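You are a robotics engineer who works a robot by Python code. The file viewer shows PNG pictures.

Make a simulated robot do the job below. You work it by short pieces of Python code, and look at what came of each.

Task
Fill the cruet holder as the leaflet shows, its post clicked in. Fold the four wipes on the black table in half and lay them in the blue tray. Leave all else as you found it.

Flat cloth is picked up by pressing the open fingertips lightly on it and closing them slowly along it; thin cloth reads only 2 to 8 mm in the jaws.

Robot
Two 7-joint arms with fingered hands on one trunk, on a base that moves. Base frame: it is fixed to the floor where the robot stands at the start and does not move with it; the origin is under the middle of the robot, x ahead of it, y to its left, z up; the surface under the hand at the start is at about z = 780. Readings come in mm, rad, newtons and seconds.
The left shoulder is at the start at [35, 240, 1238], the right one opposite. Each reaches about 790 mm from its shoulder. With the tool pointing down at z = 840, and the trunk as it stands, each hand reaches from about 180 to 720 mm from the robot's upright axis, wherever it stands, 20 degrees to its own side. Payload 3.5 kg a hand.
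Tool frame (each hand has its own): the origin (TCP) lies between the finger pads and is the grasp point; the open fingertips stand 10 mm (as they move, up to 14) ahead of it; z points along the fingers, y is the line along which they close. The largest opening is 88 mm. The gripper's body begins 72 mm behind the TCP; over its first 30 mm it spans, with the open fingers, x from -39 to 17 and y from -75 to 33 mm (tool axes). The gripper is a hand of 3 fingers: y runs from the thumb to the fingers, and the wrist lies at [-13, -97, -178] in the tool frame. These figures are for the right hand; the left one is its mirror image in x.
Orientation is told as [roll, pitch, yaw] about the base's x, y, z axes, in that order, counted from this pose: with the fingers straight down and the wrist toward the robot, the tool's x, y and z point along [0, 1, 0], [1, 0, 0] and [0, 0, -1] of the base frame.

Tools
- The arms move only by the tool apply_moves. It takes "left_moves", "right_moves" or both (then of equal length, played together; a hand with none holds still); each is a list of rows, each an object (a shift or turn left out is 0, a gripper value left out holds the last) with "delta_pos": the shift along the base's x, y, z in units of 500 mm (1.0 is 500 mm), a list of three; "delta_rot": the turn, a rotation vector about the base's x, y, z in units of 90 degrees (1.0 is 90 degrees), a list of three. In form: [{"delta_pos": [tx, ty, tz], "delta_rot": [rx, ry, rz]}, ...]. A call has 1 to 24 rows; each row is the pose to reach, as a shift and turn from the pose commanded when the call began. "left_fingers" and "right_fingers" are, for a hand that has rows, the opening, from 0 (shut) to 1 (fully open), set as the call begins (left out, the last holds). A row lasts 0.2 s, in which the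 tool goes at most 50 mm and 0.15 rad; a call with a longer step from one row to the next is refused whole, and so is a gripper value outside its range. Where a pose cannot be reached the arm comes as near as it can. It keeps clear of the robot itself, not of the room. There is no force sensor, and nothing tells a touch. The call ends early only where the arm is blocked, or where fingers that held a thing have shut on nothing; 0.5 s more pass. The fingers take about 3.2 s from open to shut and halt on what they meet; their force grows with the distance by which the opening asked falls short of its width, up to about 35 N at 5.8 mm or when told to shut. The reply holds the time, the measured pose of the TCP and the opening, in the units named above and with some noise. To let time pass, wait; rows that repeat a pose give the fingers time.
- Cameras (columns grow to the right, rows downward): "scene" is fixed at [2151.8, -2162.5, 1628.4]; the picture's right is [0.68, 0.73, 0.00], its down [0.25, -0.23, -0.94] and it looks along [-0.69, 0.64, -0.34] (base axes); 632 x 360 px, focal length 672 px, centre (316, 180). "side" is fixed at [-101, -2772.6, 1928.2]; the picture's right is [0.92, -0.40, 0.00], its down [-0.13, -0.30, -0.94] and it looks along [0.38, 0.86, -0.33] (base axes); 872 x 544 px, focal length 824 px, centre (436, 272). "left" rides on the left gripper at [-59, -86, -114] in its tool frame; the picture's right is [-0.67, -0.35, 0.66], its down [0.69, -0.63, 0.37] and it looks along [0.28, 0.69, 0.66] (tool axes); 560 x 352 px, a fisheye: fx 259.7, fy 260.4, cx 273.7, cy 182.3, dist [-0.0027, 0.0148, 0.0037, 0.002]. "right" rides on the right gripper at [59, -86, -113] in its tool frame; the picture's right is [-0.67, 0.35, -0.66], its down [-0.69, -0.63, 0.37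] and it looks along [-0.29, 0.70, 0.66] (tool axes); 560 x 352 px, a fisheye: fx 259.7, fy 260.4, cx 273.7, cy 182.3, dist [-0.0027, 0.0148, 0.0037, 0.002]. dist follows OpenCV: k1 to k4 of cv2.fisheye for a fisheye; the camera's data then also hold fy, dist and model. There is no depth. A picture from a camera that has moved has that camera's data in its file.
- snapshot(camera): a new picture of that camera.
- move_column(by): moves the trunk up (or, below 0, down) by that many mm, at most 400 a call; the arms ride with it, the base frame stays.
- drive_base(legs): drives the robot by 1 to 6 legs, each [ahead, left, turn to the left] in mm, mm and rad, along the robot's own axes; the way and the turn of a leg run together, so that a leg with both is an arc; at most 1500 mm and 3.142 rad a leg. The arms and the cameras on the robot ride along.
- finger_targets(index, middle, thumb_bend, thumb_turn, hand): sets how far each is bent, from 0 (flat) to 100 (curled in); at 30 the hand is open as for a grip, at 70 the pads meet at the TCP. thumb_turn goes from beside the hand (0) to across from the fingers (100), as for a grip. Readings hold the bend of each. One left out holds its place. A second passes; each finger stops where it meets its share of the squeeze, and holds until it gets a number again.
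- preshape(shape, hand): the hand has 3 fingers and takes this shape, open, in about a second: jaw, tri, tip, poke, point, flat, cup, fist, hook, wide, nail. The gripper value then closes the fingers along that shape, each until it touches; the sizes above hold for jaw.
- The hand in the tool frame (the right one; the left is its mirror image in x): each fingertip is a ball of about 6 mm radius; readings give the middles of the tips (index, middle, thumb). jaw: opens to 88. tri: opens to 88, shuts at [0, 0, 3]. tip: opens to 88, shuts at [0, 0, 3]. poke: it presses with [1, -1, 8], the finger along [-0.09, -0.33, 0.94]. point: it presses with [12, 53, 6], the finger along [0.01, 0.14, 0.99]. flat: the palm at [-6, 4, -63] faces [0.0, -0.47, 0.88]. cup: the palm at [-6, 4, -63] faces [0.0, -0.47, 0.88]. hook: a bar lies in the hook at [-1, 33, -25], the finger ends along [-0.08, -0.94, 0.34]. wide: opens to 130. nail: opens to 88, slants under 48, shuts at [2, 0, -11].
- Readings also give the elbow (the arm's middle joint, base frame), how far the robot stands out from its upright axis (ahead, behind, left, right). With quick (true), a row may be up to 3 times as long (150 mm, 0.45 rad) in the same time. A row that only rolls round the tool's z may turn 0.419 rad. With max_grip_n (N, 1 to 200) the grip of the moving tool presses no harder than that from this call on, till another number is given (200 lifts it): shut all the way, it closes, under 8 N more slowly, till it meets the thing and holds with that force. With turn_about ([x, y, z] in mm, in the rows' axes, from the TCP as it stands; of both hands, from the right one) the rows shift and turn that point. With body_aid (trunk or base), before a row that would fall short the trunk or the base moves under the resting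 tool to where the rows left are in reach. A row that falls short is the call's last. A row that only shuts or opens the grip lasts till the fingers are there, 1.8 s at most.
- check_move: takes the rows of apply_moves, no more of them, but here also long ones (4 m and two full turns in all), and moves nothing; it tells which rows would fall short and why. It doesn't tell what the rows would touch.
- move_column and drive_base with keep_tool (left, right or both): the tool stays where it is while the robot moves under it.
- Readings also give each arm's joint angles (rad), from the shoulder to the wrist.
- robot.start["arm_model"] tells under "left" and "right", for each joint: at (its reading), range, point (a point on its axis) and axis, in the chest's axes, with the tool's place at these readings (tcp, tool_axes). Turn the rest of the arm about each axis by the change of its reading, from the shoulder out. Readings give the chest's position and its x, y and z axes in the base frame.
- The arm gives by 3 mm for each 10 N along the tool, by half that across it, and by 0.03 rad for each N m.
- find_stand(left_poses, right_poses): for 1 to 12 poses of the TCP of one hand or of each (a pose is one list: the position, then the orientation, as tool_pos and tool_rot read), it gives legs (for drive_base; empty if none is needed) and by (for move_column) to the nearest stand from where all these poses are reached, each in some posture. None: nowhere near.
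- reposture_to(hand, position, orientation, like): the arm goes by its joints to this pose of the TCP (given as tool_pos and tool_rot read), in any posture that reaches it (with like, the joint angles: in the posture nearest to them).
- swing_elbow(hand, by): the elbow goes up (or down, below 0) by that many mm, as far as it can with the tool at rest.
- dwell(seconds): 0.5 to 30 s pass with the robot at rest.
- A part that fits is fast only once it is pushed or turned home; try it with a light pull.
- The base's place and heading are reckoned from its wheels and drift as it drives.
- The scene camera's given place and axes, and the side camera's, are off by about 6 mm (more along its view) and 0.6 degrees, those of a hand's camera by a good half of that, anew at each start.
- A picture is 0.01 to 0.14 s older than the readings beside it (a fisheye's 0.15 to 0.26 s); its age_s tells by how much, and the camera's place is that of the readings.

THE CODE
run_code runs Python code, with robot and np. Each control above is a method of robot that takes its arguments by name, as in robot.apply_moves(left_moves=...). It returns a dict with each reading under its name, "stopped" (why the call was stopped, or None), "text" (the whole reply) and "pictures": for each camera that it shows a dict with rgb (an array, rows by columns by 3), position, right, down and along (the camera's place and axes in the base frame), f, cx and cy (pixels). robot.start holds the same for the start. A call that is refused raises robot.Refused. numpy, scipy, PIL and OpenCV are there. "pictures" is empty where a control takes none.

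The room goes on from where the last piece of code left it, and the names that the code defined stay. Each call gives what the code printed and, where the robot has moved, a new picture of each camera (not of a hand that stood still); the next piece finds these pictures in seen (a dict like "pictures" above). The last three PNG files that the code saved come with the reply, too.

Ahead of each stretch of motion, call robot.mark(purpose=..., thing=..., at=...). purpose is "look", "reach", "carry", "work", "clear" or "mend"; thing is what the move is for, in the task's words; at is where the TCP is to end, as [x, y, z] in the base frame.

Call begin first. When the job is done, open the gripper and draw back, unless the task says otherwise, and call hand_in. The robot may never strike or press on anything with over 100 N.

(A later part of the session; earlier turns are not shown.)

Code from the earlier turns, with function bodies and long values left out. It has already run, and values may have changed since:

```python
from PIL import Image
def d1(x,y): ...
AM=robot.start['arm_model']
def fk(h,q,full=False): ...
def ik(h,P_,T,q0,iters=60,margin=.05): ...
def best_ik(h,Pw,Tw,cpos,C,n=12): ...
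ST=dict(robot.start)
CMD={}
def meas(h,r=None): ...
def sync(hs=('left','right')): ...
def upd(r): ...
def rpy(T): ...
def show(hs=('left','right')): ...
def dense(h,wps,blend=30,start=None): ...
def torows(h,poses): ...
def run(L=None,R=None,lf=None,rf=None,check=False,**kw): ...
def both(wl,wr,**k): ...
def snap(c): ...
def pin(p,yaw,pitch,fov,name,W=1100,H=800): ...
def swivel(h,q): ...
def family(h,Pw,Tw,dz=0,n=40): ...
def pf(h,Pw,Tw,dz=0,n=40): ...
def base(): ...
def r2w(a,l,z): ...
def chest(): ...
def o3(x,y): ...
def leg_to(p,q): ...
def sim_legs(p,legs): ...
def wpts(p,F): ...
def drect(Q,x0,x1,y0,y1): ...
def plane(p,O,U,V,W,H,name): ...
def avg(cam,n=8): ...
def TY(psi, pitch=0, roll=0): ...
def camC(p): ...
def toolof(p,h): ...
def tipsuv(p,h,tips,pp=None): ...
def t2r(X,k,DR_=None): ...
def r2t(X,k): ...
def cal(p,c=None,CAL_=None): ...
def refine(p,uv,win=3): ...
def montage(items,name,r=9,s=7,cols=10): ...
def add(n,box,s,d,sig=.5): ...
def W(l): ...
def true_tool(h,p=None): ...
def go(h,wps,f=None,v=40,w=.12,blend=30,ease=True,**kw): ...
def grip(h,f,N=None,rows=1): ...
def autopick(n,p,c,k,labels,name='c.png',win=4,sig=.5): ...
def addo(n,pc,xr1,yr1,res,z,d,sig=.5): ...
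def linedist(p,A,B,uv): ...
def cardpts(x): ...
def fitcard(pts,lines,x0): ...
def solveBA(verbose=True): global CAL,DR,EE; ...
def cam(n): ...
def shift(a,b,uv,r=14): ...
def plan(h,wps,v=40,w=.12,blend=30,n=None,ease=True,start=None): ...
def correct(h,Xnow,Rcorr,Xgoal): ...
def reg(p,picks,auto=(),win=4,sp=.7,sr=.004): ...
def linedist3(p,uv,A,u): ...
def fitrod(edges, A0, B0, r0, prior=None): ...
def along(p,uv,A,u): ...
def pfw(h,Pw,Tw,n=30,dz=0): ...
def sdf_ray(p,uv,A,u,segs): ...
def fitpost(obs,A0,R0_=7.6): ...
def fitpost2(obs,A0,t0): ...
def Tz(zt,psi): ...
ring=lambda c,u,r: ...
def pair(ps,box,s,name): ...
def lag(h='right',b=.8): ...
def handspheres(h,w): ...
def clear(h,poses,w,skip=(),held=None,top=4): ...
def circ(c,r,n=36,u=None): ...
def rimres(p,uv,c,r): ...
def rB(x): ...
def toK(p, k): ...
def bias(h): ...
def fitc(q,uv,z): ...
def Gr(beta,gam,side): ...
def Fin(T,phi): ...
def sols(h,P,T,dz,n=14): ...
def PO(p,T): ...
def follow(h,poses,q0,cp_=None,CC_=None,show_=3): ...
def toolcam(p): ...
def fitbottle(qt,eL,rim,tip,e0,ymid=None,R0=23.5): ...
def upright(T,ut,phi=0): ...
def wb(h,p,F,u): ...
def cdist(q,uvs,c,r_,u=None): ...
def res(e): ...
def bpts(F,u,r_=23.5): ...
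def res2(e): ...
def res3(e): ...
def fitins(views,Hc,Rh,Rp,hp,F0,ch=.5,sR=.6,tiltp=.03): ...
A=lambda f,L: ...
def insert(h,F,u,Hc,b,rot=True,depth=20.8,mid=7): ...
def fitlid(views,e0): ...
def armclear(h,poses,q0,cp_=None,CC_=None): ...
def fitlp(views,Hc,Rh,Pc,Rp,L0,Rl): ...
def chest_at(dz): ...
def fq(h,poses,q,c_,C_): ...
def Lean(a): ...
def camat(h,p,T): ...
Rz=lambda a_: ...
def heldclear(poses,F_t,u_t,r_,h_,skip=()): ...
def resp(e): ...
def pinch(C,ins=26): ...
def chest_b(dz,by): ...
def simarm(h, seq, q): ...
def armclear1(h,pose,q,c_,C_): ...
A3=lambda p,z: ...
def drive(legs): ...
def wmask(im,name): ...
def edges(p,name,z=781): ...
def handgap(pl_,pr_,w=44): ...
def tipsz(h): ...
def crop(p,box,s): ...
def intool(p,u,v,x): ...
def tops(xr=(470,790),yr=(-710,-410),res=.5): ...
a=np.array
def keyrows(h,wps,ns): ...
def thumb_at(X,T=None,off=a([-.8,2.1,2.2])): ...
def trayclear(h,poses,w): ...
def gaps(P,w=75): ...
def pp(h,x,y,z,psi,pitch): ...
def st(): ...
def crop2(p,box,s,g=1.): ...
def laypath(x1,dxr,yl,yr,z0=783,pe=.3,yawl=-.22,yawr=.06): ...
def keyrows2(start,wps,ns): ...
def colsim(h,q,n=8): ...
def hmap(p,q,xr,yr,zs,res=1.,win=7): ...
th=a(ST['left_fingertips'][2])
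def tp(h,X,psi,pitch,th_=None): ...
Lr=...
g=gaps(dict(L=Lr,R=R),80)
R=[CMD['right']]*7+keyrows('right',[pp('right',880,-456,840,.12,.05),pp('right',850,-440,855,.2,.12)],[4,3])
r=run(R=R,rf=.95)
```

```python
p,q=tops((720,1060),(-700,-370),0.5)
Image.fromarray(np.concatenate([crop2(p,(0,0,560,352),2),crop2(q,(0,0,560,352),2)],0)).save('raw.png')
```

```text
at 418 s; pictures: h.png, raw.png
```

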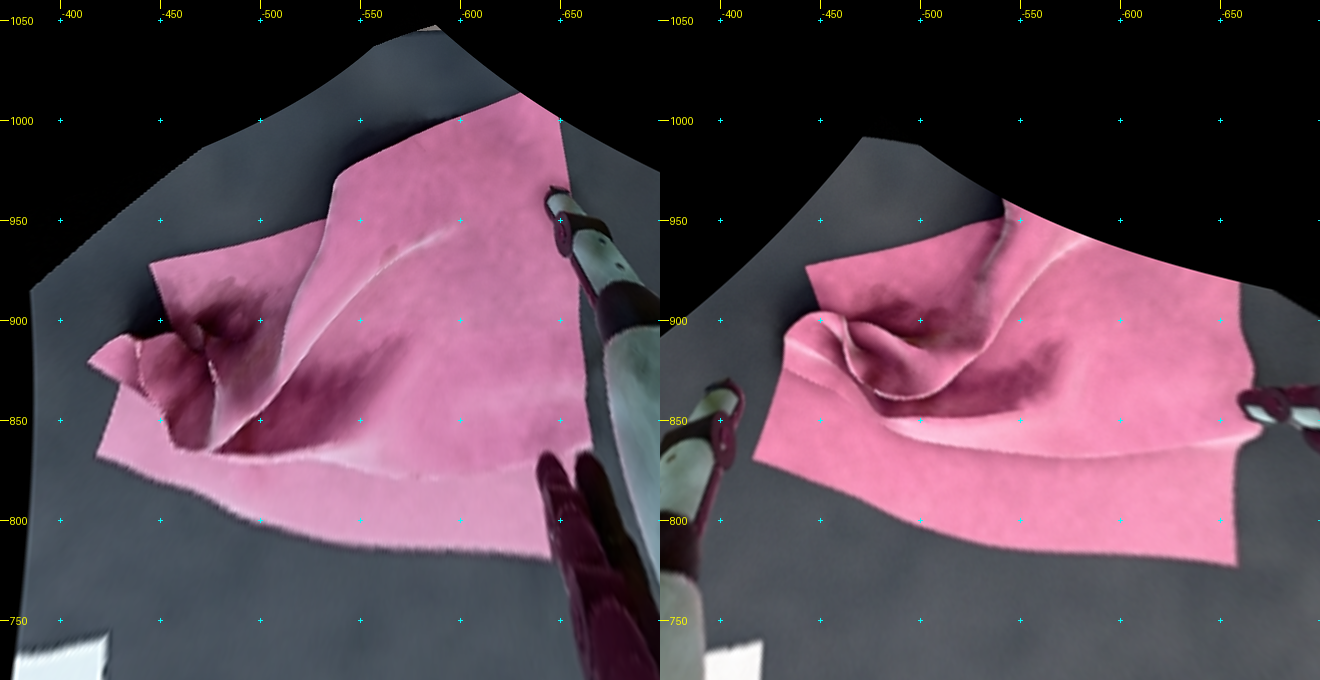

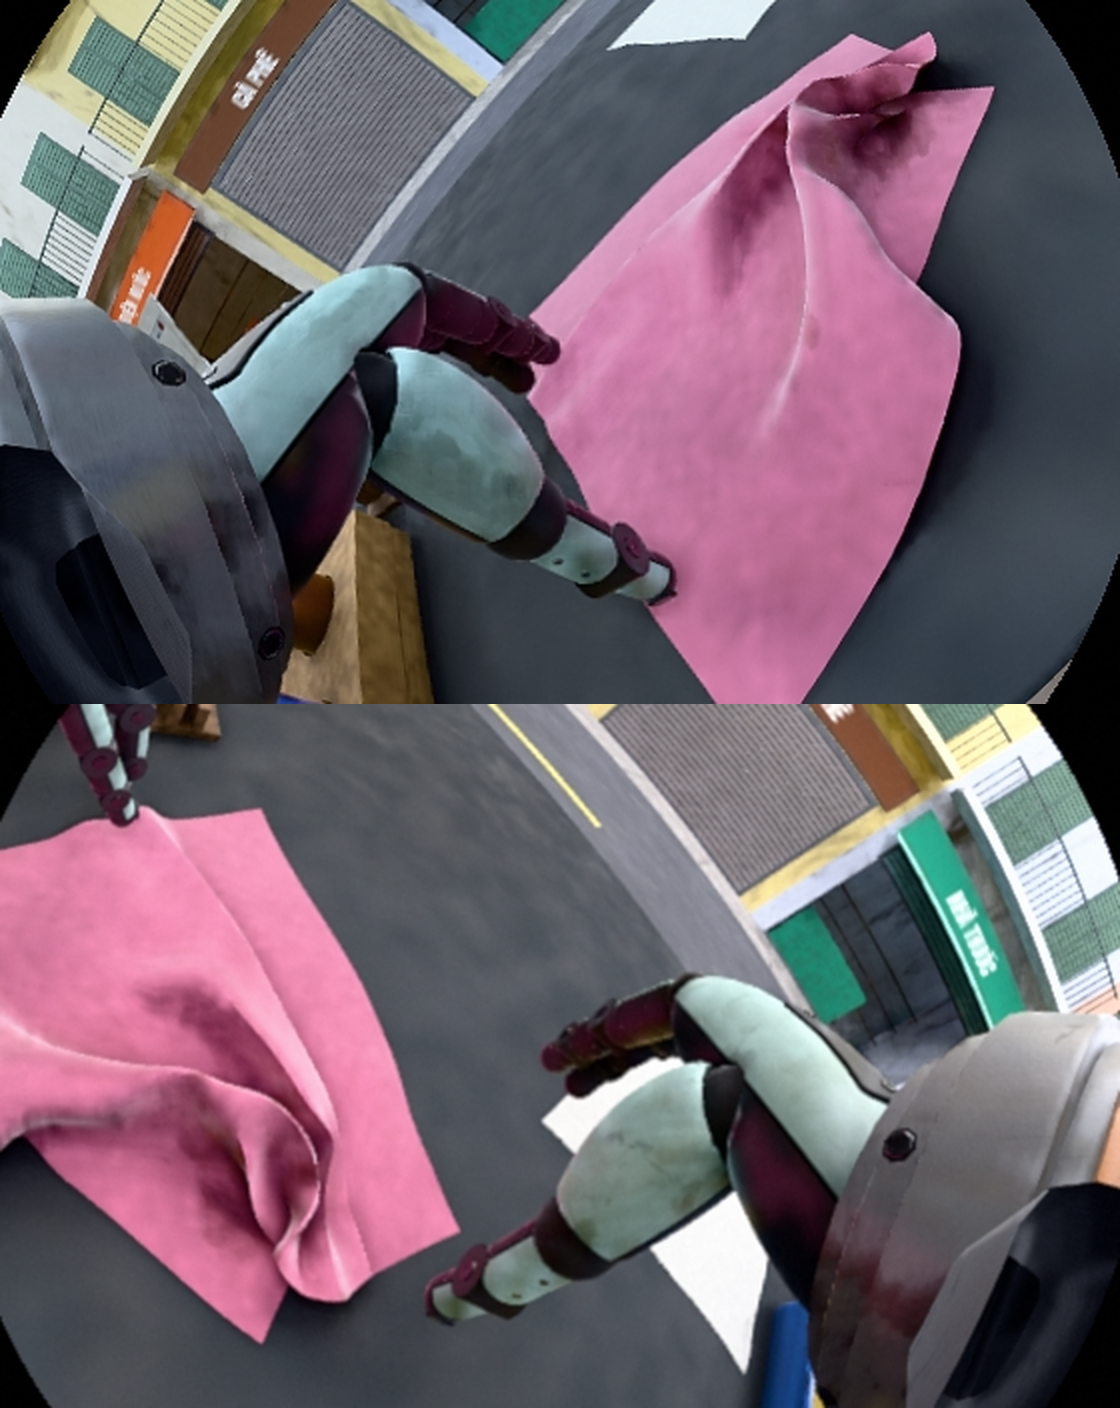

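```python
thR=a([-0.6,-48.0,2.3])
w=[tp('right',(843,-437,815),.2,.22,thR),tp('right',(843,-437,793),.2,.22,thR),tp('right',(843,-437,786.0),.2,.22,thR)]
R1=keyrows('right',w,[3,1,2])
print([np.round(x[0]) for x in R1])
robot.mark(purpose='mend',thing='pink wipe',at=[float(v) for v in R1[-1][0]])
run(R=R1); st()
```

```text
[array([ 833., -442.,  847.]), array([ 815., -444.,  838.]), array([ 798., -447.,  829.]), array([ 798., -447.,  807.]), array([ 798., -447.,  803.]), array([ 798., -447.,  800.])]
left [923.8, -640.5, 810.7] pitch 0.204 w 79.6 lag -0.2 tips z [815.9 816.5 799.8] [[-4.9, 46.3, 4.3], [9.7, 44.7, 3.3], [0.2, -45.3, 1.8]]
right [798.2, -447.5, 798.9] pitch 0.218 w 78.0 lag 0.2 tips z [806.3 805.9 786.3] [[5.1, 46.9, 2.8], [-9.2, 47.2, 3.3], [-0.8, -48.1, 2.3]]
at 419 s; pictures: scene, right, side
```

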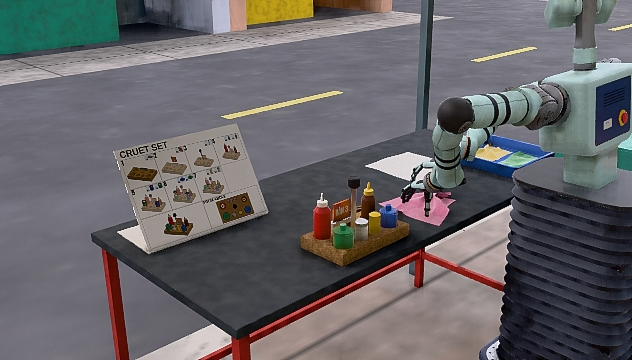

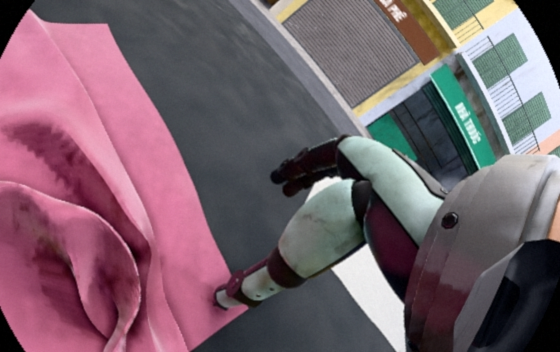

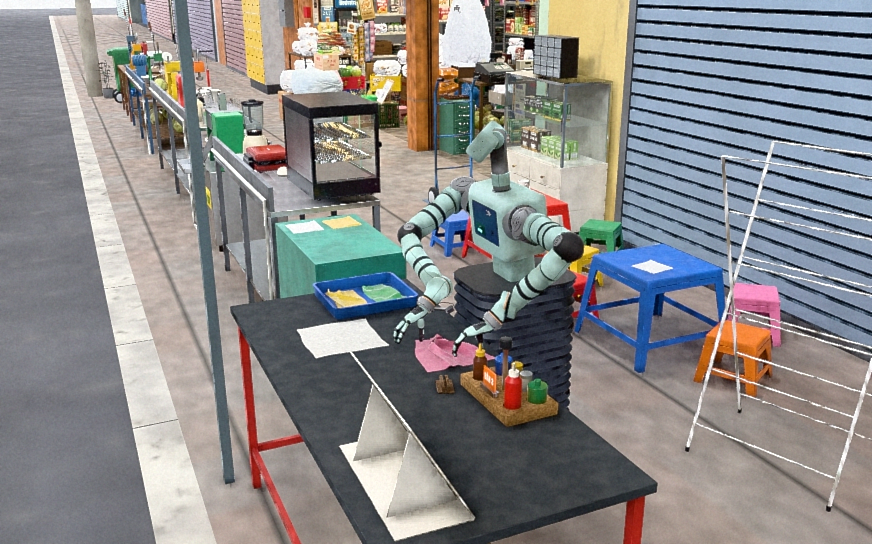

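```python
w=[tp('right',(842,-437,785.2),.2,.22,thR),tp('right',(781,-429,785.2),.2,.22,thR)]
R1=keyrows('right',w,[1,6])
robot.mark(purpose='mend',thing='pink wipe',at=[float(v) for v in R1[-1][0]])
run(R=R1); st()
p,q=tops((720,1060),(-700,-370),0.5)
```

```text
left [923.9, -640.5, 810.6] pitch 0.204 w 79.6 lag -0.3 tips z [815.8 816.4 799.7] [[-4.9, 46.3, 4.3], [9.7, 44.7, 3.3], [0.2, -45.3, 1.8]]
right [736.4, -440.2, 798.4] pitch 0.211 w 74.8 lag 0.5 tips z [805.5 805.1 787.6] [[5.1, 46.9, 2.8], [-9.2, 47.2, 3.3], [0.8, -46.7, 1.0]]
at 421 s; pictures: scene, right, side, h.png
```

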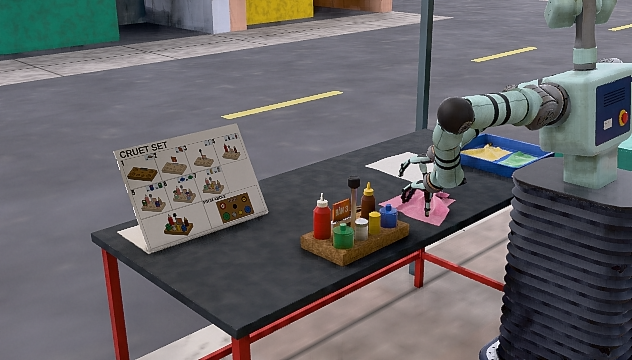

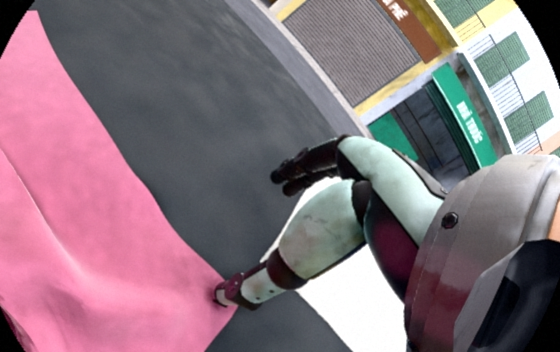

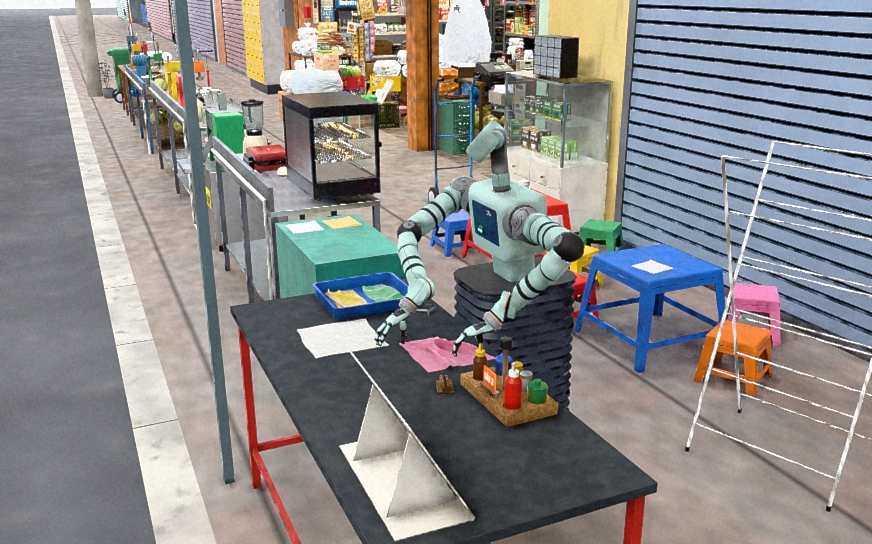

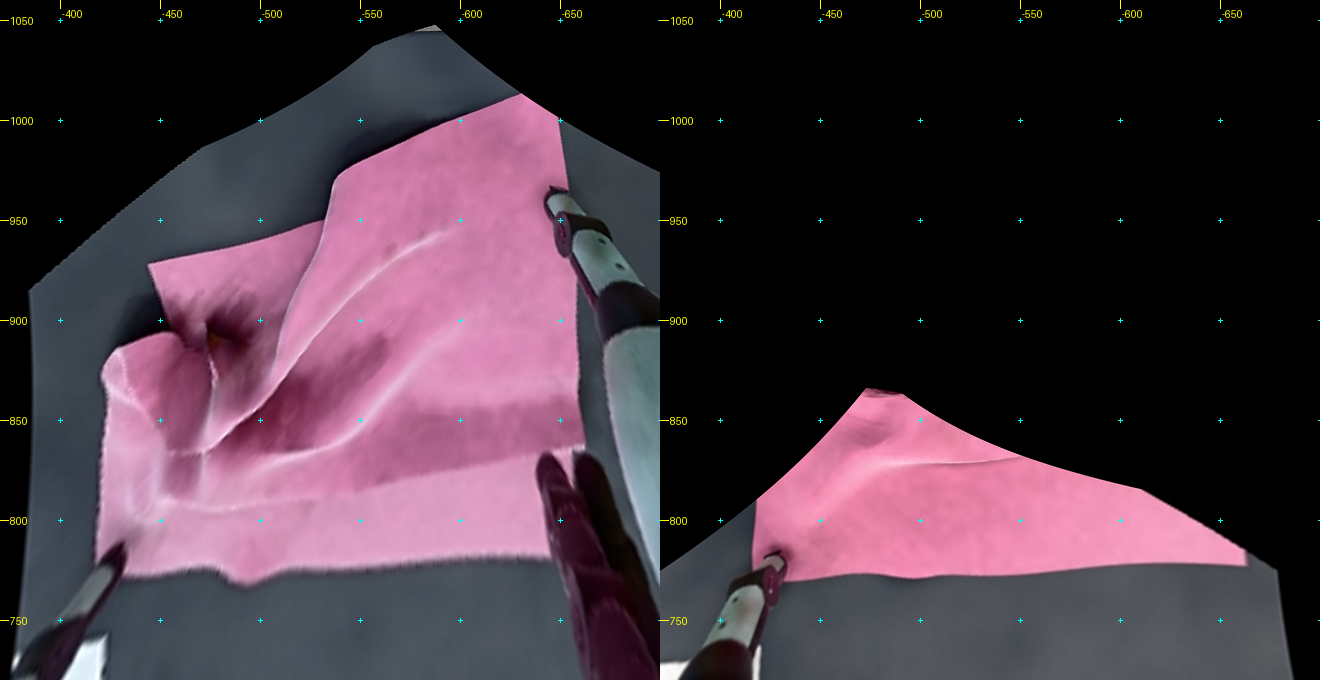

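```python
thR=a([-0.2,-47.0,1.6])
w=[tp('right',(783,-429,812),.2,.24,thR),tp('right',(850,-440,845),.2,.28,thR),tp('right',(915,-459,830),.2,.32,thR),tp('right',(920,-461,795),.2,.32,thR),tp('right',(920,-461,785.8),.2,.32,thR)]
R1=keyrows('right',w,[1,2,2,1,2])
R2=keyrows2(R1[-1],[tp('right',(1002,-421,785.4),.2,.32,thR)],[6])
run(R=R1+R2,check=True)
print(gaps(dict(L=[CMD['left']]*len(R1+R2),R=R1+R2),80))
cp,CC=chest(); follow('right',R1+R2,ST['right_joints'])
armclear('right',R1+R2,ST['right_joints'])
```

```text
every row is in reach
right fingertips at the last pose, as now bent (base frame): [[916.0, -446.0, 814.0], [913.0, -433.0, 814.0], [1002.0, -421.0, 786.0]]
[135, 126, 100, 69, 43, 37, 38, 39, 42, 47, 54, 63, 73, 83]
Traceback (most recent call last):
  File "code261", line 8, in <module>
    cp,CC=chest(); follow('right',R1+R2,ST['right_joints'])
                                        ~~^^^^^^^^^^^^^^^^
KeyError: 'right_joints'
at 423 s; pictures: scene, side
```

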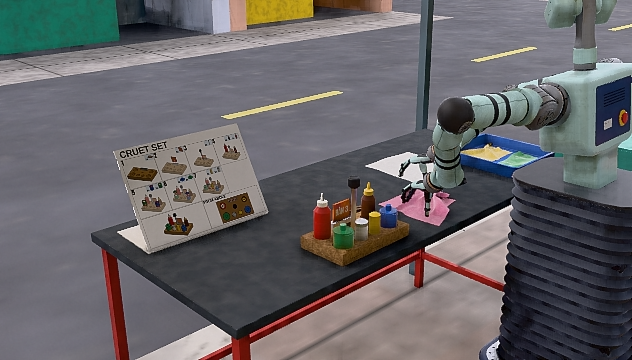

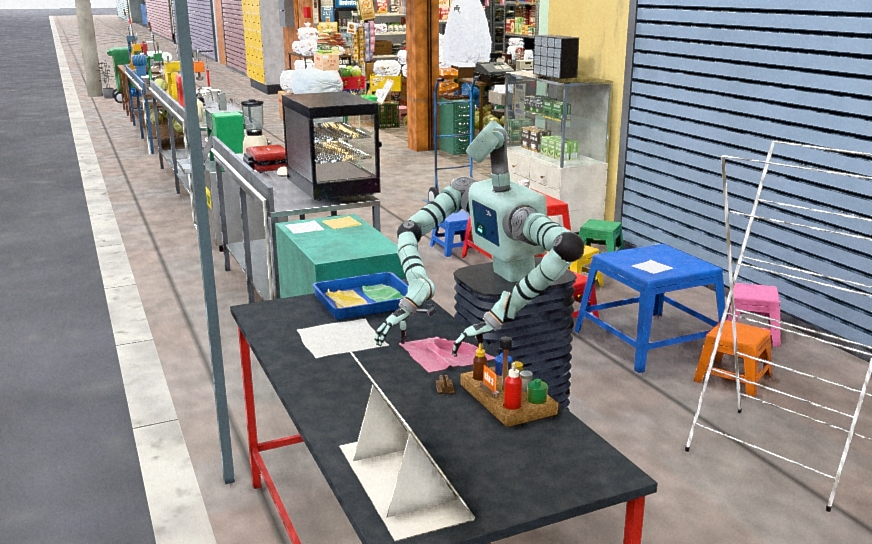

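```python
print([k for k in ST])
robot.mark(purpose='mend',thing='pink wipe',at=[float(v) for v in R1[-1][0]])
run(R=R1); st()
p,q=tops((720,1060),(-700,-370),0.5)
```

```text
['stopped', 'text', 'clock', 'left_tool_pos', 'left_tool_rot', 'left_width', 'left_shape', 'left_bend', 'left_fingertips', 'left_joint angles', 'left_elbow', 'right_tool_pos', 'right_tool_rot', 'right_width', 'right_shape', 'right_bend', 'right_fingertips', 'right_joint angles', 'right_elbow', 'trunk travel left (down, up)', 'robot x, y, heading', 'stands out', 'chest position', 'chest axes', 'pictures', 'arm_model', "right joints allow a turn about the tool's z of", 'cut short', "left joints allow a turn about the tool's z of", 'stopped in row 9 (left hand)', 'stopped in row 4 (left hand)', 'stopped in row 6 (left hand)', 'left hand out of reach, approached as far as the arm can', 'stopped in row 5 (right hand)', 'stopped in row 14 (right hand)']
left [923.9, -640.5, 810.7] pitch 0.206 w 79.6 lag -0.2 tips z [816.  816.6 799.7] [[-4.9, 46.3, 4.3], [9.7, 44.7, 3.3], [0.2, -45.3, 1.8]]
right [878.4, -471.2, 803.4] pitch 0.316 w 80.7 lag 1.3 tips z [815.3 814.9 786.7] [[5.1, 46.9, 2.8], [-9.2, 47.2, 3.3], [0.2, -46.8, 2.3]]
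at 426 s; pictures: scene, right, side, h.png
```

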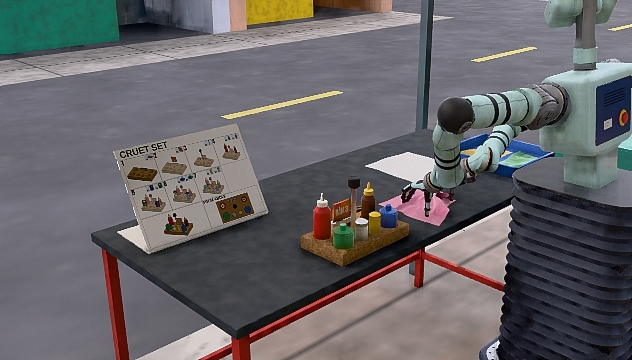

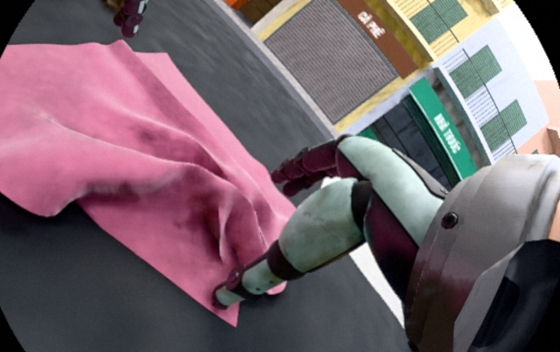

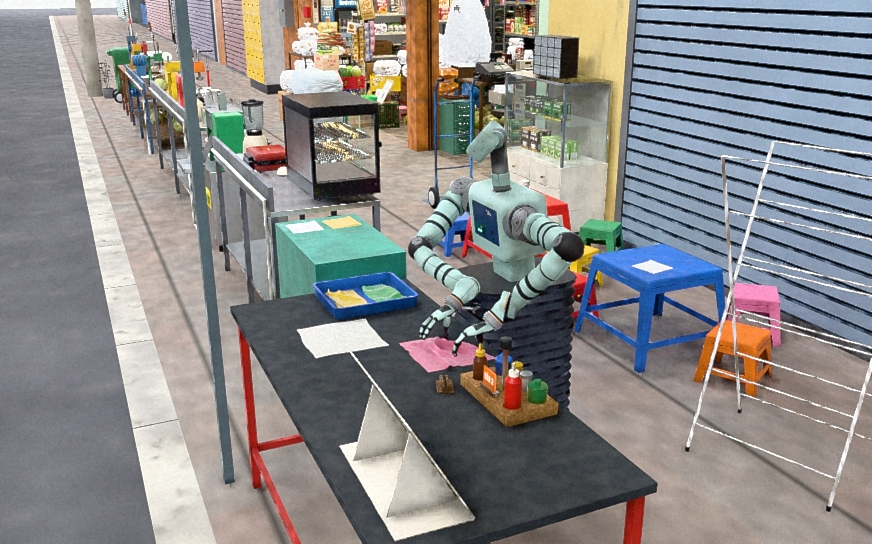

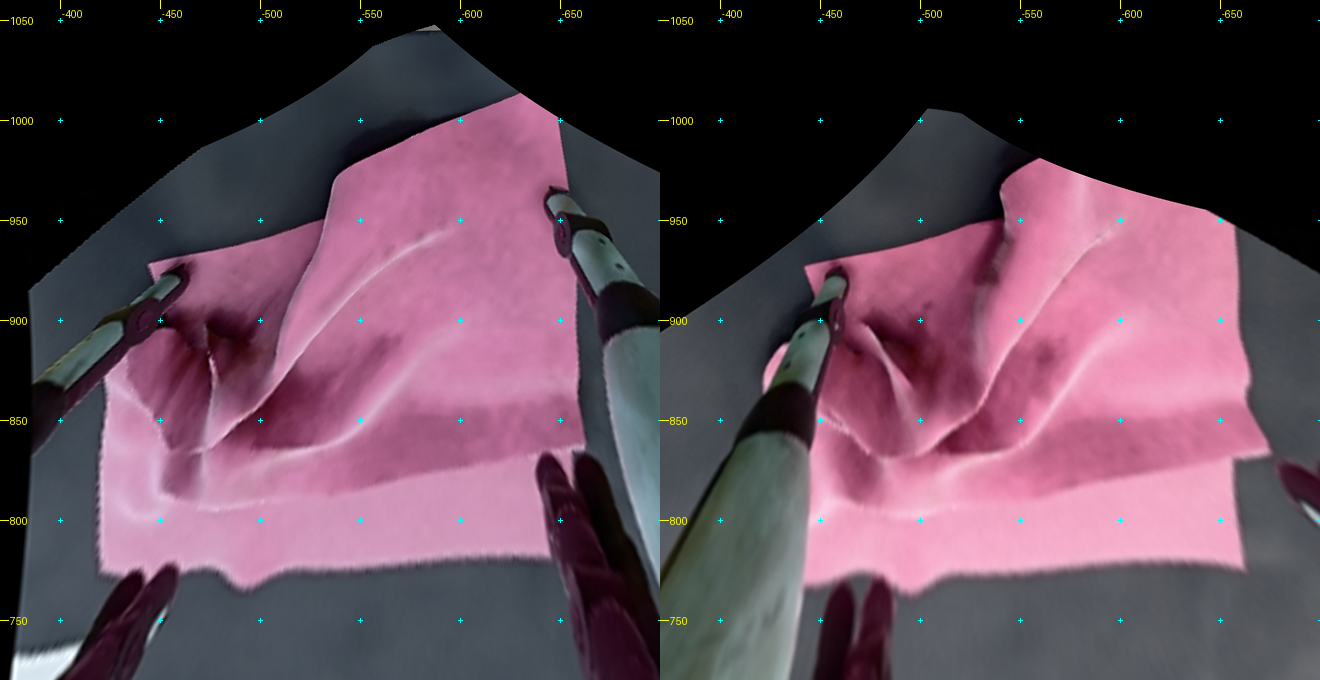

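```python
R2=keyrows('right',[tp('right',(1002,-419,785.5),.2,.32,thR)],[7])
robot.mark(purpose='mend',thing='pink wipe',at=[float(v) for v in R2[-1][0]])
run(R=R2); st()
p,q=tops((720,1060),(-700,-370),0.5)
```

```text
left [923.9, -640.5, 810.7] pitch 0.204 w 79.6 lag -0.2 tips z [815.9 816.5 799.8] [[-4.9, 46.3, 4.3], [9.7, 44.7, 3.3], [0.2, -45.3, 1.8]]
right [959.8, -429.3, 803.1] pitch 0.316 w 74.5 lag 1.3 tips z [815.  814.6 788.4] [[5.1, 46.9, 2.8], [-9.2, 47.2, 3.3], [0.3, -45.0, 0.8]]
at 428 s; pictures: scene, right, side, h.png
```

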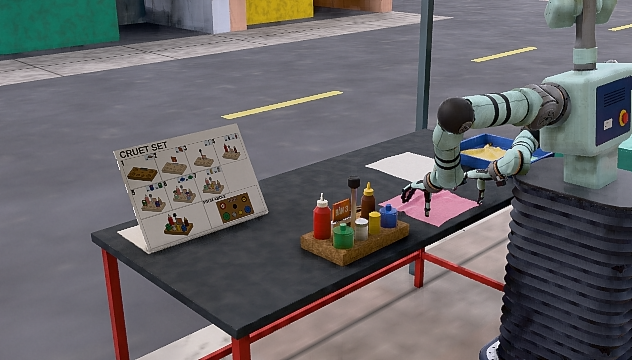

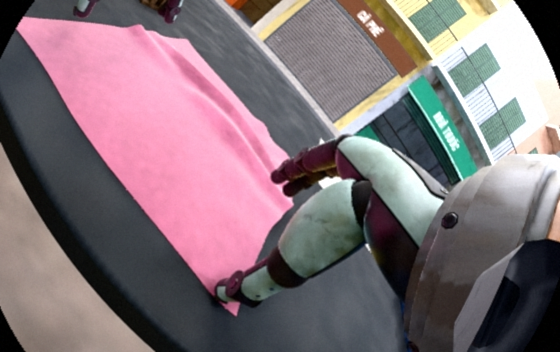

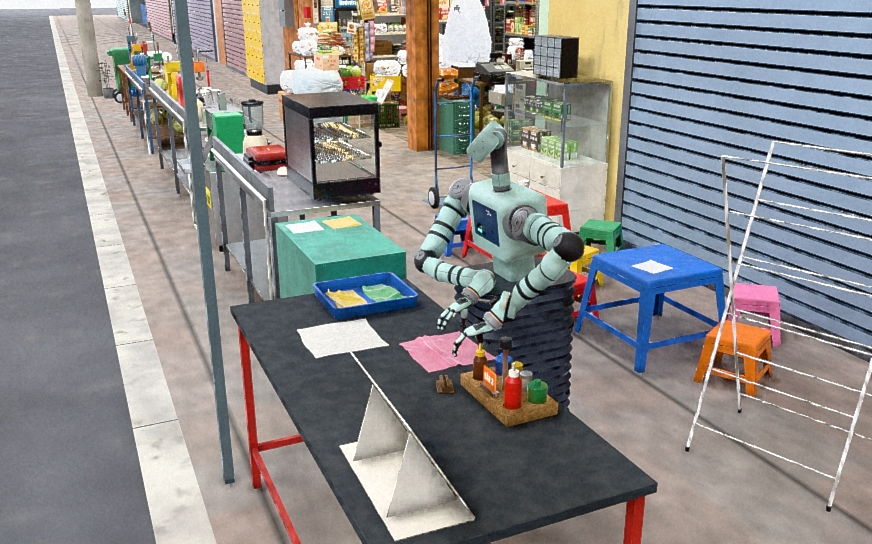

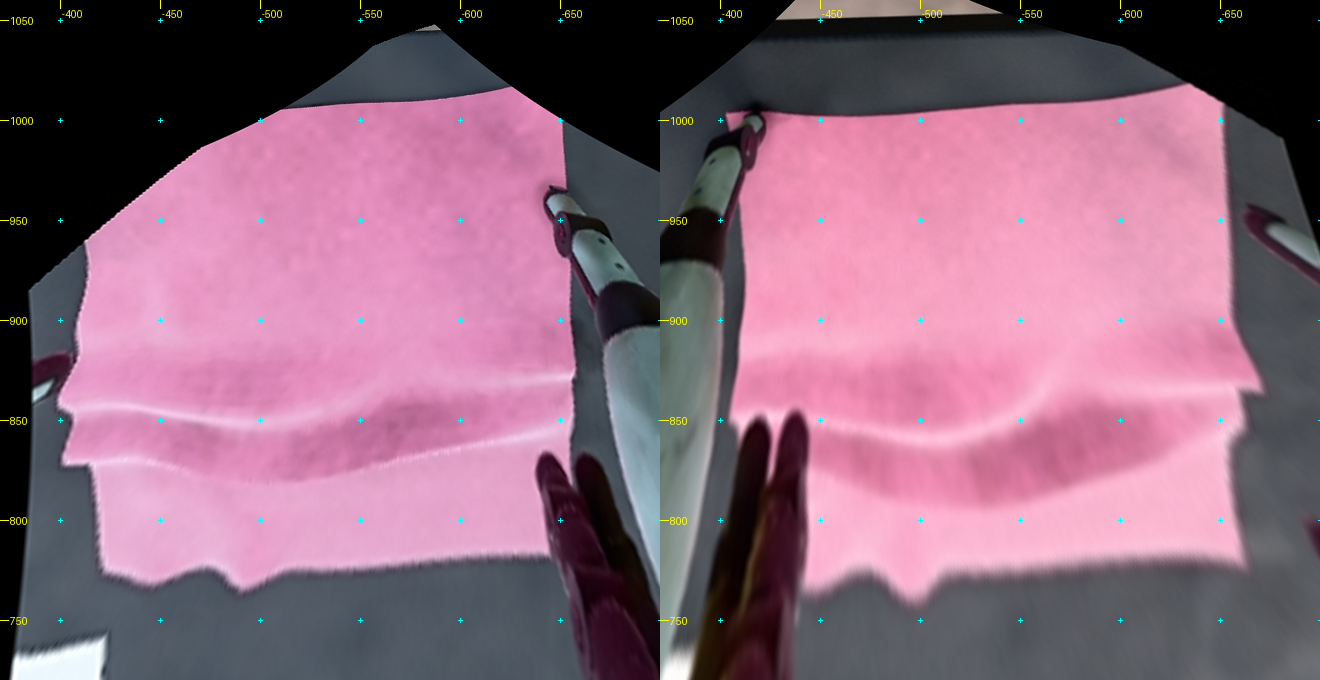

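```python
R2=keyrows('right',[tp('right',(1021,-418,785.5),.2,.32,thR)],[3])
robot.mark(purpose='mend',thing='pink wipe',at=[float(v) for v in R2[-1][0]])
run(R=R2); st()
p,q=tops((720,1060),(-700,-370),0.5)
```

```text
left [923.8, -640.6, 810.6] pitch 0.204 w 79.6 lag -0.3 tips z [815.8 816.4 799.7] [[-4.9, 46.3, 4.3], [9.7, 44.7, 3.3], [0.2, -45.3, 1.8]]
right [978.2, -427.5, 802.7] pitch 0.318 w 72.2 lag 0.9 tips z [814.7 814.3 787.4] [[5.1, 46.9, 2.8], [-9.2, 47.2, 3.3], [1.1, -40.6, 2.7]]
at 429 s; pictures: scene, right, side, h.png
```

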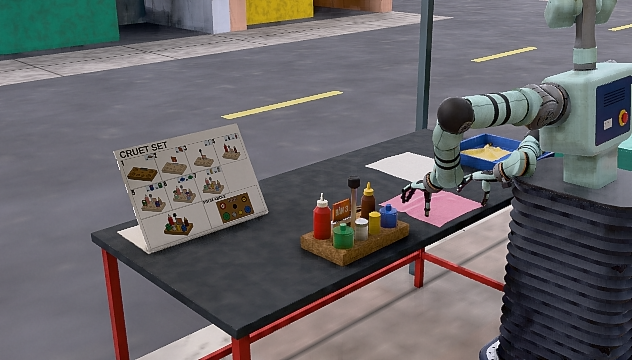

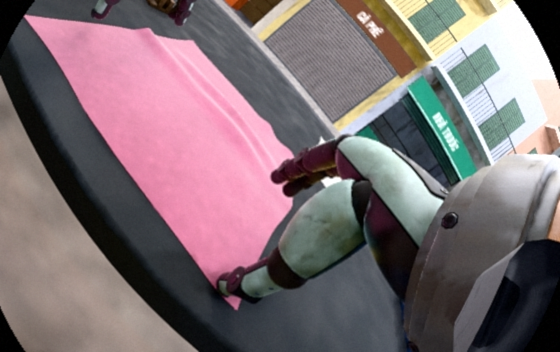

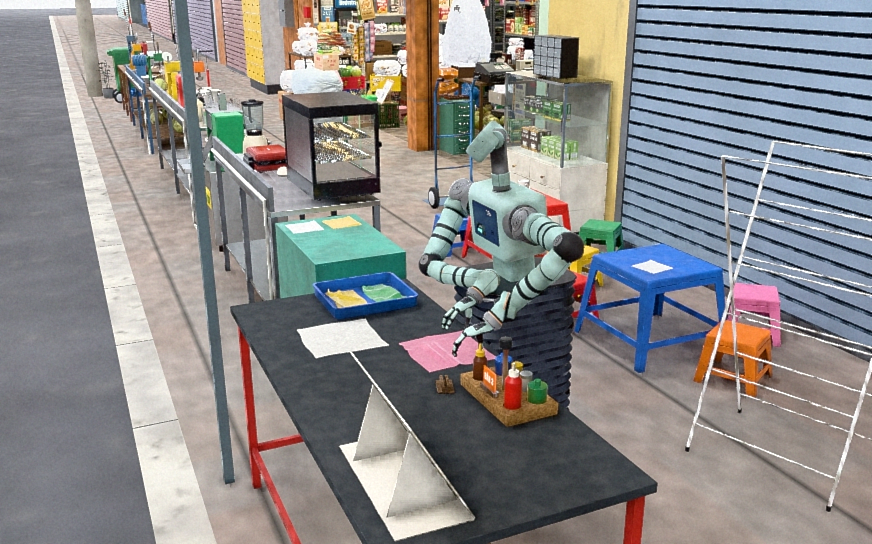

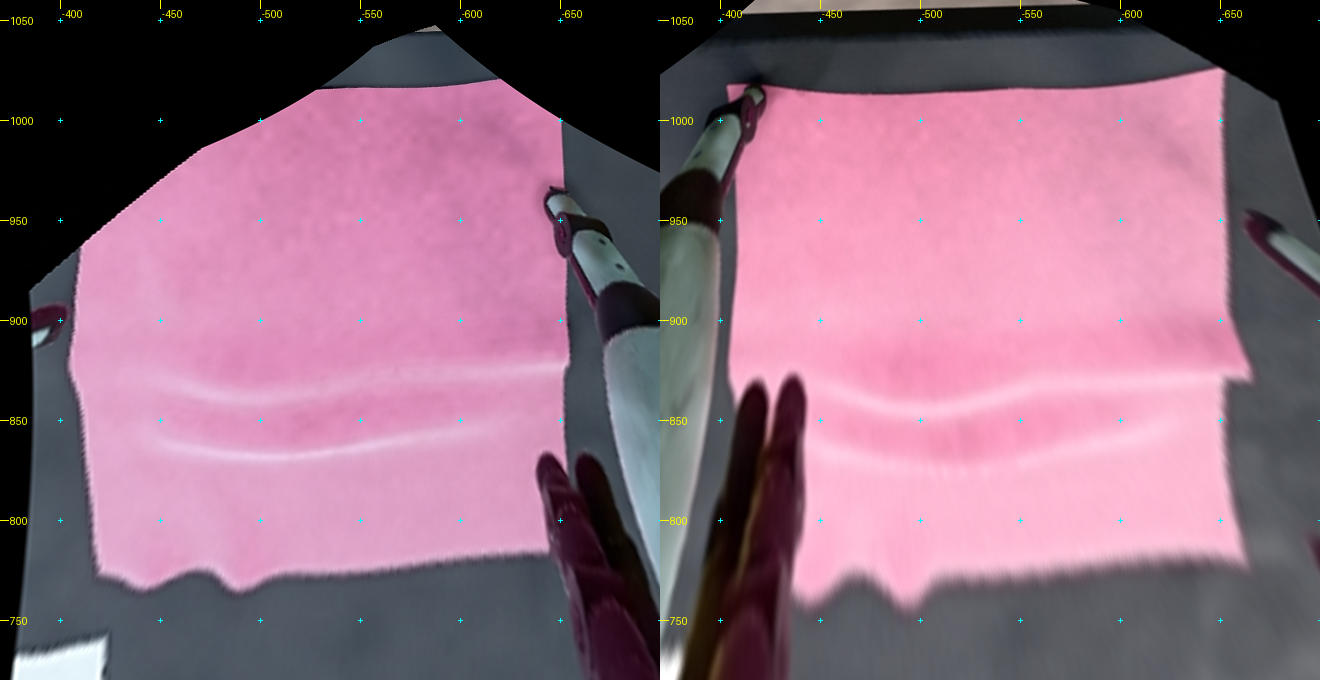

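```python
print(ST['left_bend'],ST['right_bend'],ST['left_shape'],ST['right_shape'])
fL=a([2,7,3.3]); fR=a([-2,7,3.3])
PI=-.13
wl=[tp('left',(900,-634,812),-.08,.05,fL),tp('left',(870,-630,800),-.07,PI,fL),tp('left',(870,-630,786),-.07,PI,fL),tp('left',(894,-629.5,786),-.07,PI,fL)]
wr=[tp('right',(960,-424,825),.15,.25,fR),tp('right',(863,-433,800),.02,PI,fR),tp('right',(863,-433,786),.02,PI,fR),tp('right',(887,-432,786),.02,PI,fR)]
P=dict(L=keyrows('left',wl,[2,4,2,3]),R=keyrows('right',wr,[2,4,2,3]))
run(**P,check=True); print(gaps(P,80))
clear('left',P['L'],80); armclear('left',P['L'],ST['left_joint angles']); armclear('right',P['R'],ST['right_joint angles'])
cp,CC=chest(); follow('left',P['L'],ST['left_joint angles']); follow('right',P['R'],ST['right_joint angles']); print(AM['left']['range'],AM['right']['range'])
```

```text
[33.0, 34.0, 35.0, 98.0] [33.0, 32.0, 39.0, 98.0] jaw jaw
every row is in reach
left fingertips at the last pose, as now bent (base frame): [[856.0, -621.0, 780.0], [856.0, -636.0, 780.0], [946.0, -630.0, 793.0]]
right fingertips at the last pose, as now bent (base frame): [[848.0, -441.0, 781.0], [847.0, -427.0, 781.0], [936.0, -432.0, 794.0]]
[91, 88, 68, 49, 34, 24, 24, 24, 24, 24, 25]
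left clearance [('bpot', (113, 0, 35)), ('browncap', (119, 7, 36)), ('blid', (119, 0, 35)), ('brown', (120, 7, 35))]
left arm [('browncap', (128, 7, 15)), ('bpot', (136, 8, 15)), ('blid', (136, 7, 14)), ('brown', (141, 7, 15))] elbow [1122. -800. 1167.] [ 0.91  1.58 -1.53  2.18  0.65 -0.77  1.59]
right arm [('table', (92, 1, 7)), ('bpot', (338, 9, 15)), ('browncap', (341, 7, 15)), ('brown', (344, 7, 15))] elbow [ 983. -130.  964.] [ 0.99 -0.08 -1.2   1.44  0.94 -2.04  2.15]
0 [ 0.65  1.71 -1.42  2.3   0.01 -0.76  2.04] 0.1 0.0 dq 0.25 sw 123 [1164. -808. 1182.]
3 [ 0.88  1.63 -1.48  2.22  0.52 -0.75  1.68] 0.0 0.0 dq 0.13 sw 118 [1134. -802. 1177.]
6 [ 0.97  1.56 -1.53  2.12  0.75 -0.76  1.52] 0.1 0.0 dq 0.02 sw 116 [1111. -796. 1168.]
9 [ 0.92  1.57 -1.53  2.15  0.68 -0.77  1.57] 0.2 0.0 dq 0.03 sw 117 [1118. -798. 1166.]
10 [ 0.91  1.58 -1.53  2.18  0.65 -0.77  1.59] 0.2 0.0 dq 0.03 sw 118 [1122. -800. 1167.]
0 [ 0.87 -0.07 -1.52  1.78  0.62 -2.32  2.42] 0.0 0.0 dq 0.06 sw 55 [1012. -114.  933.]
3 [ 0.94 -0.06 -1.3   1.65  0.82 -2.19  2.27] 0.0 0.0 dq 0.09 sw 55 [ 991. -119.  952.]
6 [ 1.04 -0.08 -1.17  1.38  0.95 -1.98  2.09] 0.1 0.0 dq 0.03 sw 57 [ 974. -132.  976.]
9 [ 1.01 -0.08 -1.2   1.41  0.94 -2.01  2.13] 0.1 0.0 dq 0.03 sw 56 [ 980. -130.  968.]
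10 [ 0.99 -0.08 -1.2   1.44  0.94 -2.04  2.15] 0.1 0.0 dq 0.03 sw 55 [ 983. -130.  964.]
[[-1.15192, 2.96706], [-0.40143, 2.56563], [-2.56563, 2.56563], [0.03491, 2.51327], [-2.86234, 2.86234], [-2.86234, 2.86234], [-3.00197, 3.00197]] [[-1.15192, 2.96706], [-0.40143, 2.56563], [-2.56563, 2.56563], [0.03491, 2.51327], [-2.86234, 2.86234], [-2.86234, 2.86234], [-3.00197, 3.00197]]
at 431 s; pictures: scene, side
```

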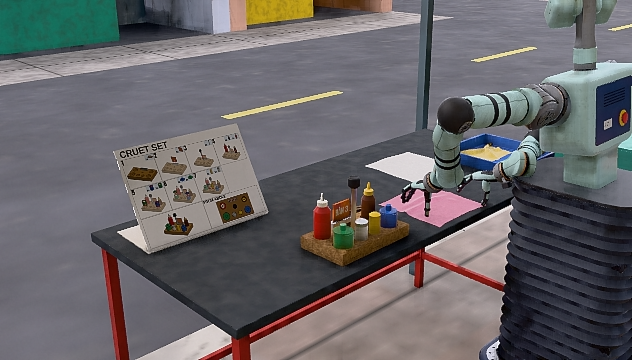

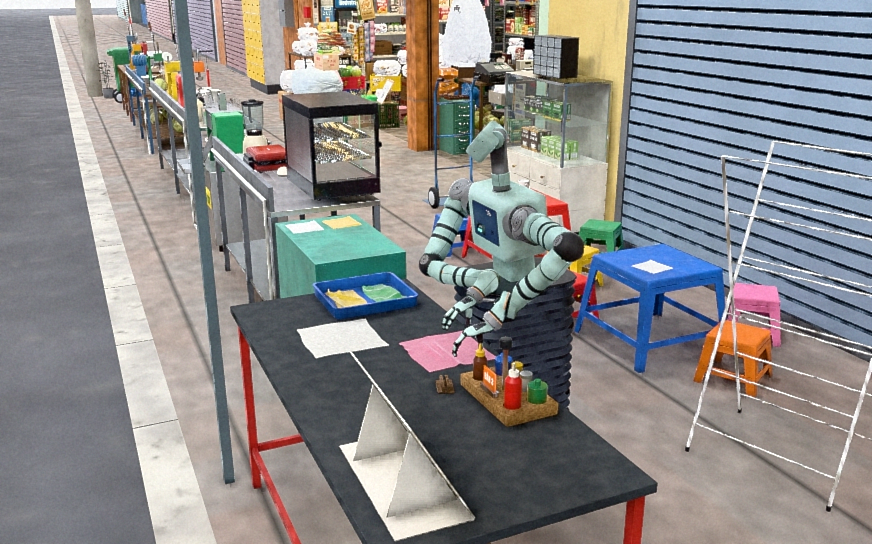

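```python
wl=[tp('left',(915,-638,816),-.095,.16,fL),tp('left',(895,-634,816),-.08,.03,fL),tp('left',(870,-630,808),-.07,PI,fL)]
wr=[tp('right',(1018,-418,806),.2,.32,thR),tp('right',(930,-428,825),.11,.12,fR),tp('right',(863,-433,808),.02,PI,fR)]
P=dict(L=keyrows('left',wl,[1,2,4]),R=keyrows('right',wr,[1,2,4]))
print(gaps(P,80))
robot.mark(purpose='reach',thing='pink wipe',at=[float(v) for v in P['R'][-1][0]])
run(**P); st()
r=upd(robot.finger_targets(index=69,middle=69,thumb_bend=31,hand='left')); print(r['text'])
r=upd(robot.finger_targets(index=69,middle=69,thumb_bend=31,hand='right')); st(); print(ST['left_bend'],ST['right_bend'])
```

```text
[90, 74, 58, 47, 37, 30, 24]
left [876.6, -628.4, 811.6] pitch -0.127 w 79.6 lag -0.6 tips z [801.5 802.6 815.6] [[-4.9, 46.3, 4.3], [9.7, 44.7, 3.3], [0.2, -45.3, 1.8]]
right [869.5, -433.9, 812.8] pitch -0.131 w 78.2 lag 0.6 tips z [803.9 803.4 817.2] [[5.1, 46.9, 2.8], [-9.2, 47.2, 3.3], [-0.6, -47.5, 1.8]]
clock: 434.2
left_tool_pos: [876.4, -628.6, 811.5]
left_tool_rot: [-0.002, 0.127, 3.101]
left_width: 45.5
left_shape: fingers
left_bend: [60.0, 68.0, 33.0, 98.0]
left_fingertips: [[-5.0, 11.0, 5.8], [9.7, 7.8, 3.7], [1.2, -48.7, 1.9]]
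left_joint angles: [0.995, 1.6, -1.524, 2.154, 0.805, -0.764, 1.48]
left_elbow: [1118.0, -794.0, 1182.0]
right_tool_pos: [869.6, -434.0, 812.6]
right_tool_rot: [-0.002, 0.131, -3.089]
right_width: 78.2
right_shape: jaw
right_bend: [33.0, 32.0, 35.0, 98.0]
right_fingertips: [[5.1, 46.9, 2.8], [-9.2, 47.2, 3.3], [-0.6, -47.5, 1.8]]
right_joint angles: [1.208, -0.028, -1.295, 1.414, 1.127, -1.955, 2.224]
right_elbow: [945.0, -128.0, 1014.0]
trunk travel left (down, up): [-238.0, 216.0]
robot x, y, heading: [1260.9, -264.2, -3.112]
stands out: [460.0, 250.0, 600.0, 310.0]
chest position: [1250.1, -266.7, 1162.1]
chest axes: [[-0.9915, -0.0313, -0.1266], [0.0318, -0.9995, -0.002], [-0.1265, -0.006, 0.992]]
left [876.4, -628.5, 811.5] pitch -0.126 w 45.8 lag -0.7 tips z [804.4 807.3 815.7] [[-5.0, 11.0, 5.8], [9.7, 6.6, 3.4], [-0.3, -49.7, 2.1]]
right [869.7, -434.0, 812.6] pitch -0.131 w 41.6 lag 0.4 tips z [809.  807.9 817.4] [[4.8, 7.6, 2.6], [-9.0, 7.3, 3.8], [-0.7, -49.3, 1.7]]
[59.0, 69.0, 34.0, 98.0] [69.0, 69.0, 33.0, 98.0]
at 435 s; pictures: scene, right, left, side
```

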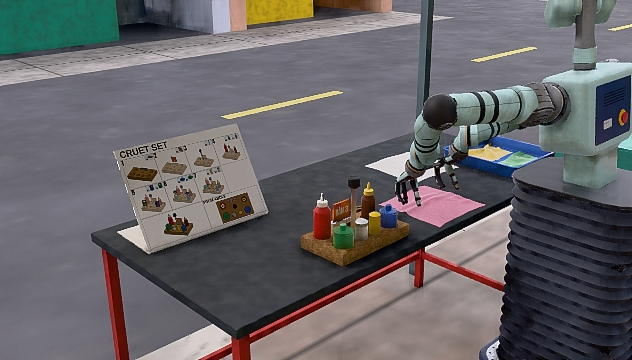

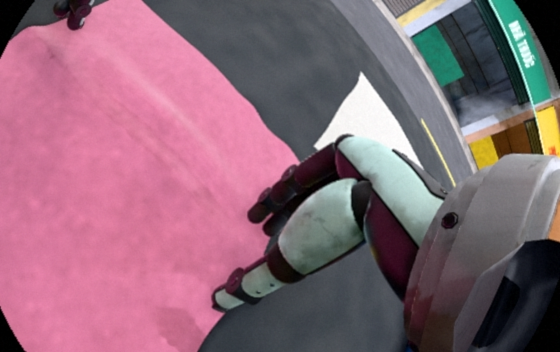

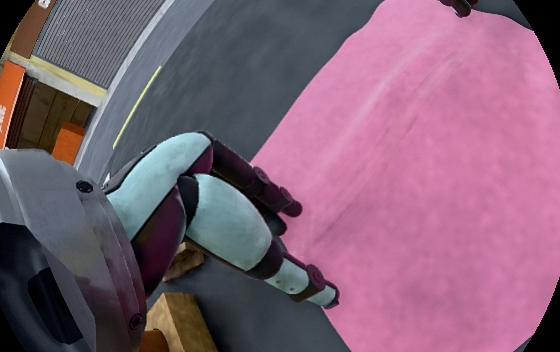

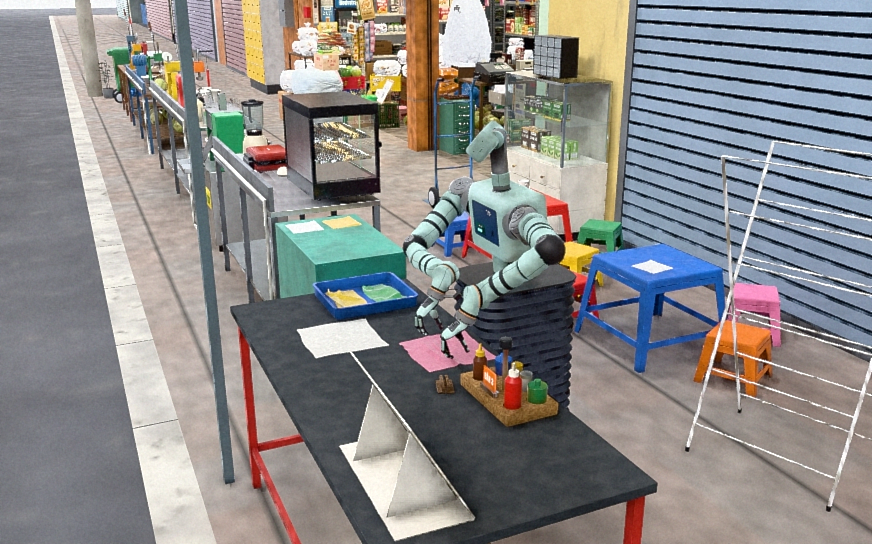

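```python
p,q=tops((740,1060),(-690,-380),0.5)
r=robot.snapshot(camera='left'); print(r['left_bend'],r['left_fingertips'],r['right_bend'],r['right_fingertips'])
Image.fromarray(np.concatenate([crop2(p,(170,110,380,330),3,.7),crop2(q,(170,110,380,330),3,.7)],1)).save('raw.png')
```

```text
Traceback (most recent call last):
  File "code267", line 3, in <module>
    r=robot.snapshot(camera='left'); print(r['left_bend'],r['left_fingertips'],r['right_bend'],r['right_fingertips'])
                                           ~^^^^^^^^^^^^^
KeyError: 'left_bend'
at 435 s; pictures: h.png
```

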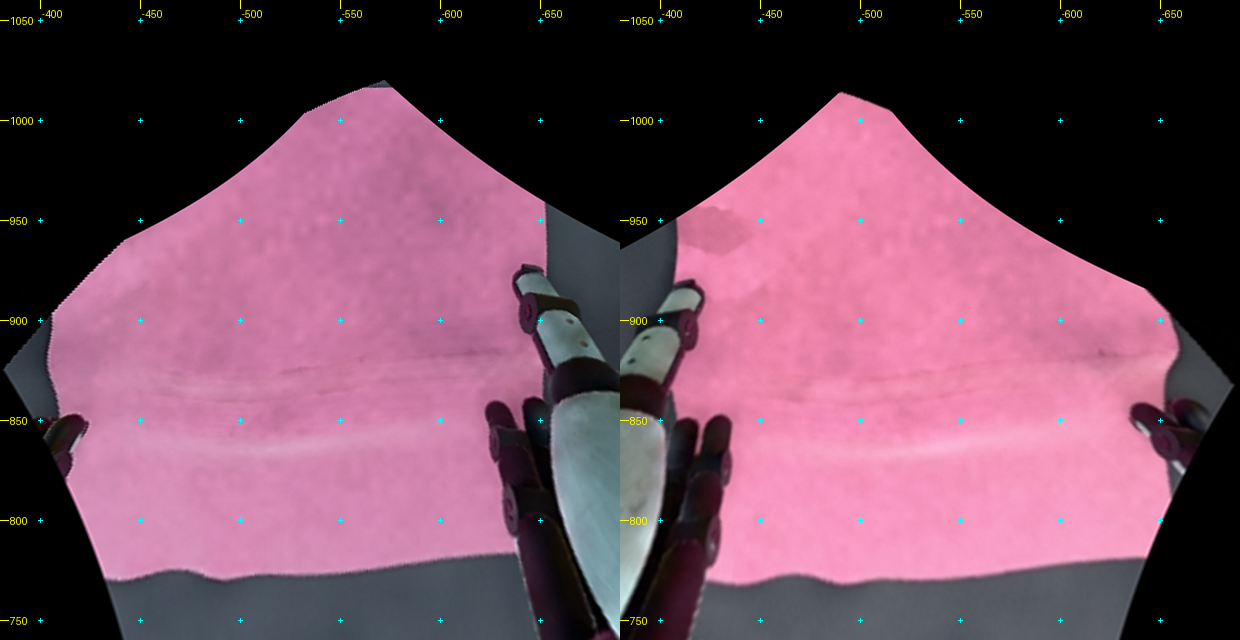

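```python
r=upd(robot.finger_targets(index=70,hand='left')); st(); print(ST['left_bend'],ST['right_bend'])
```

```text
left [876.4, -628.5, 811.5] pitch -0.126 w 43.2 lag -0.7 tips z [805.1 807.3 815.7] [[-5.2, 9.5, 5.3], [9.7, 6.6, 3.4], [-0.3, -49.7, 2.1]]
right [869.7, -434.0, 812.6] pitch -0.131 w 41.4 lag 0.4 tips z [809.  807.9 817.4] [[4.8, 7.6, 2.6], [-10.2, 6.9, 3.9], [-0.7, -49.3, 1.7]]
[62.0, 69.0, 34.0, 98.0] [69.0, 69.0, 34.0, 98.0]
at 436 s; pictures: scene, side
```

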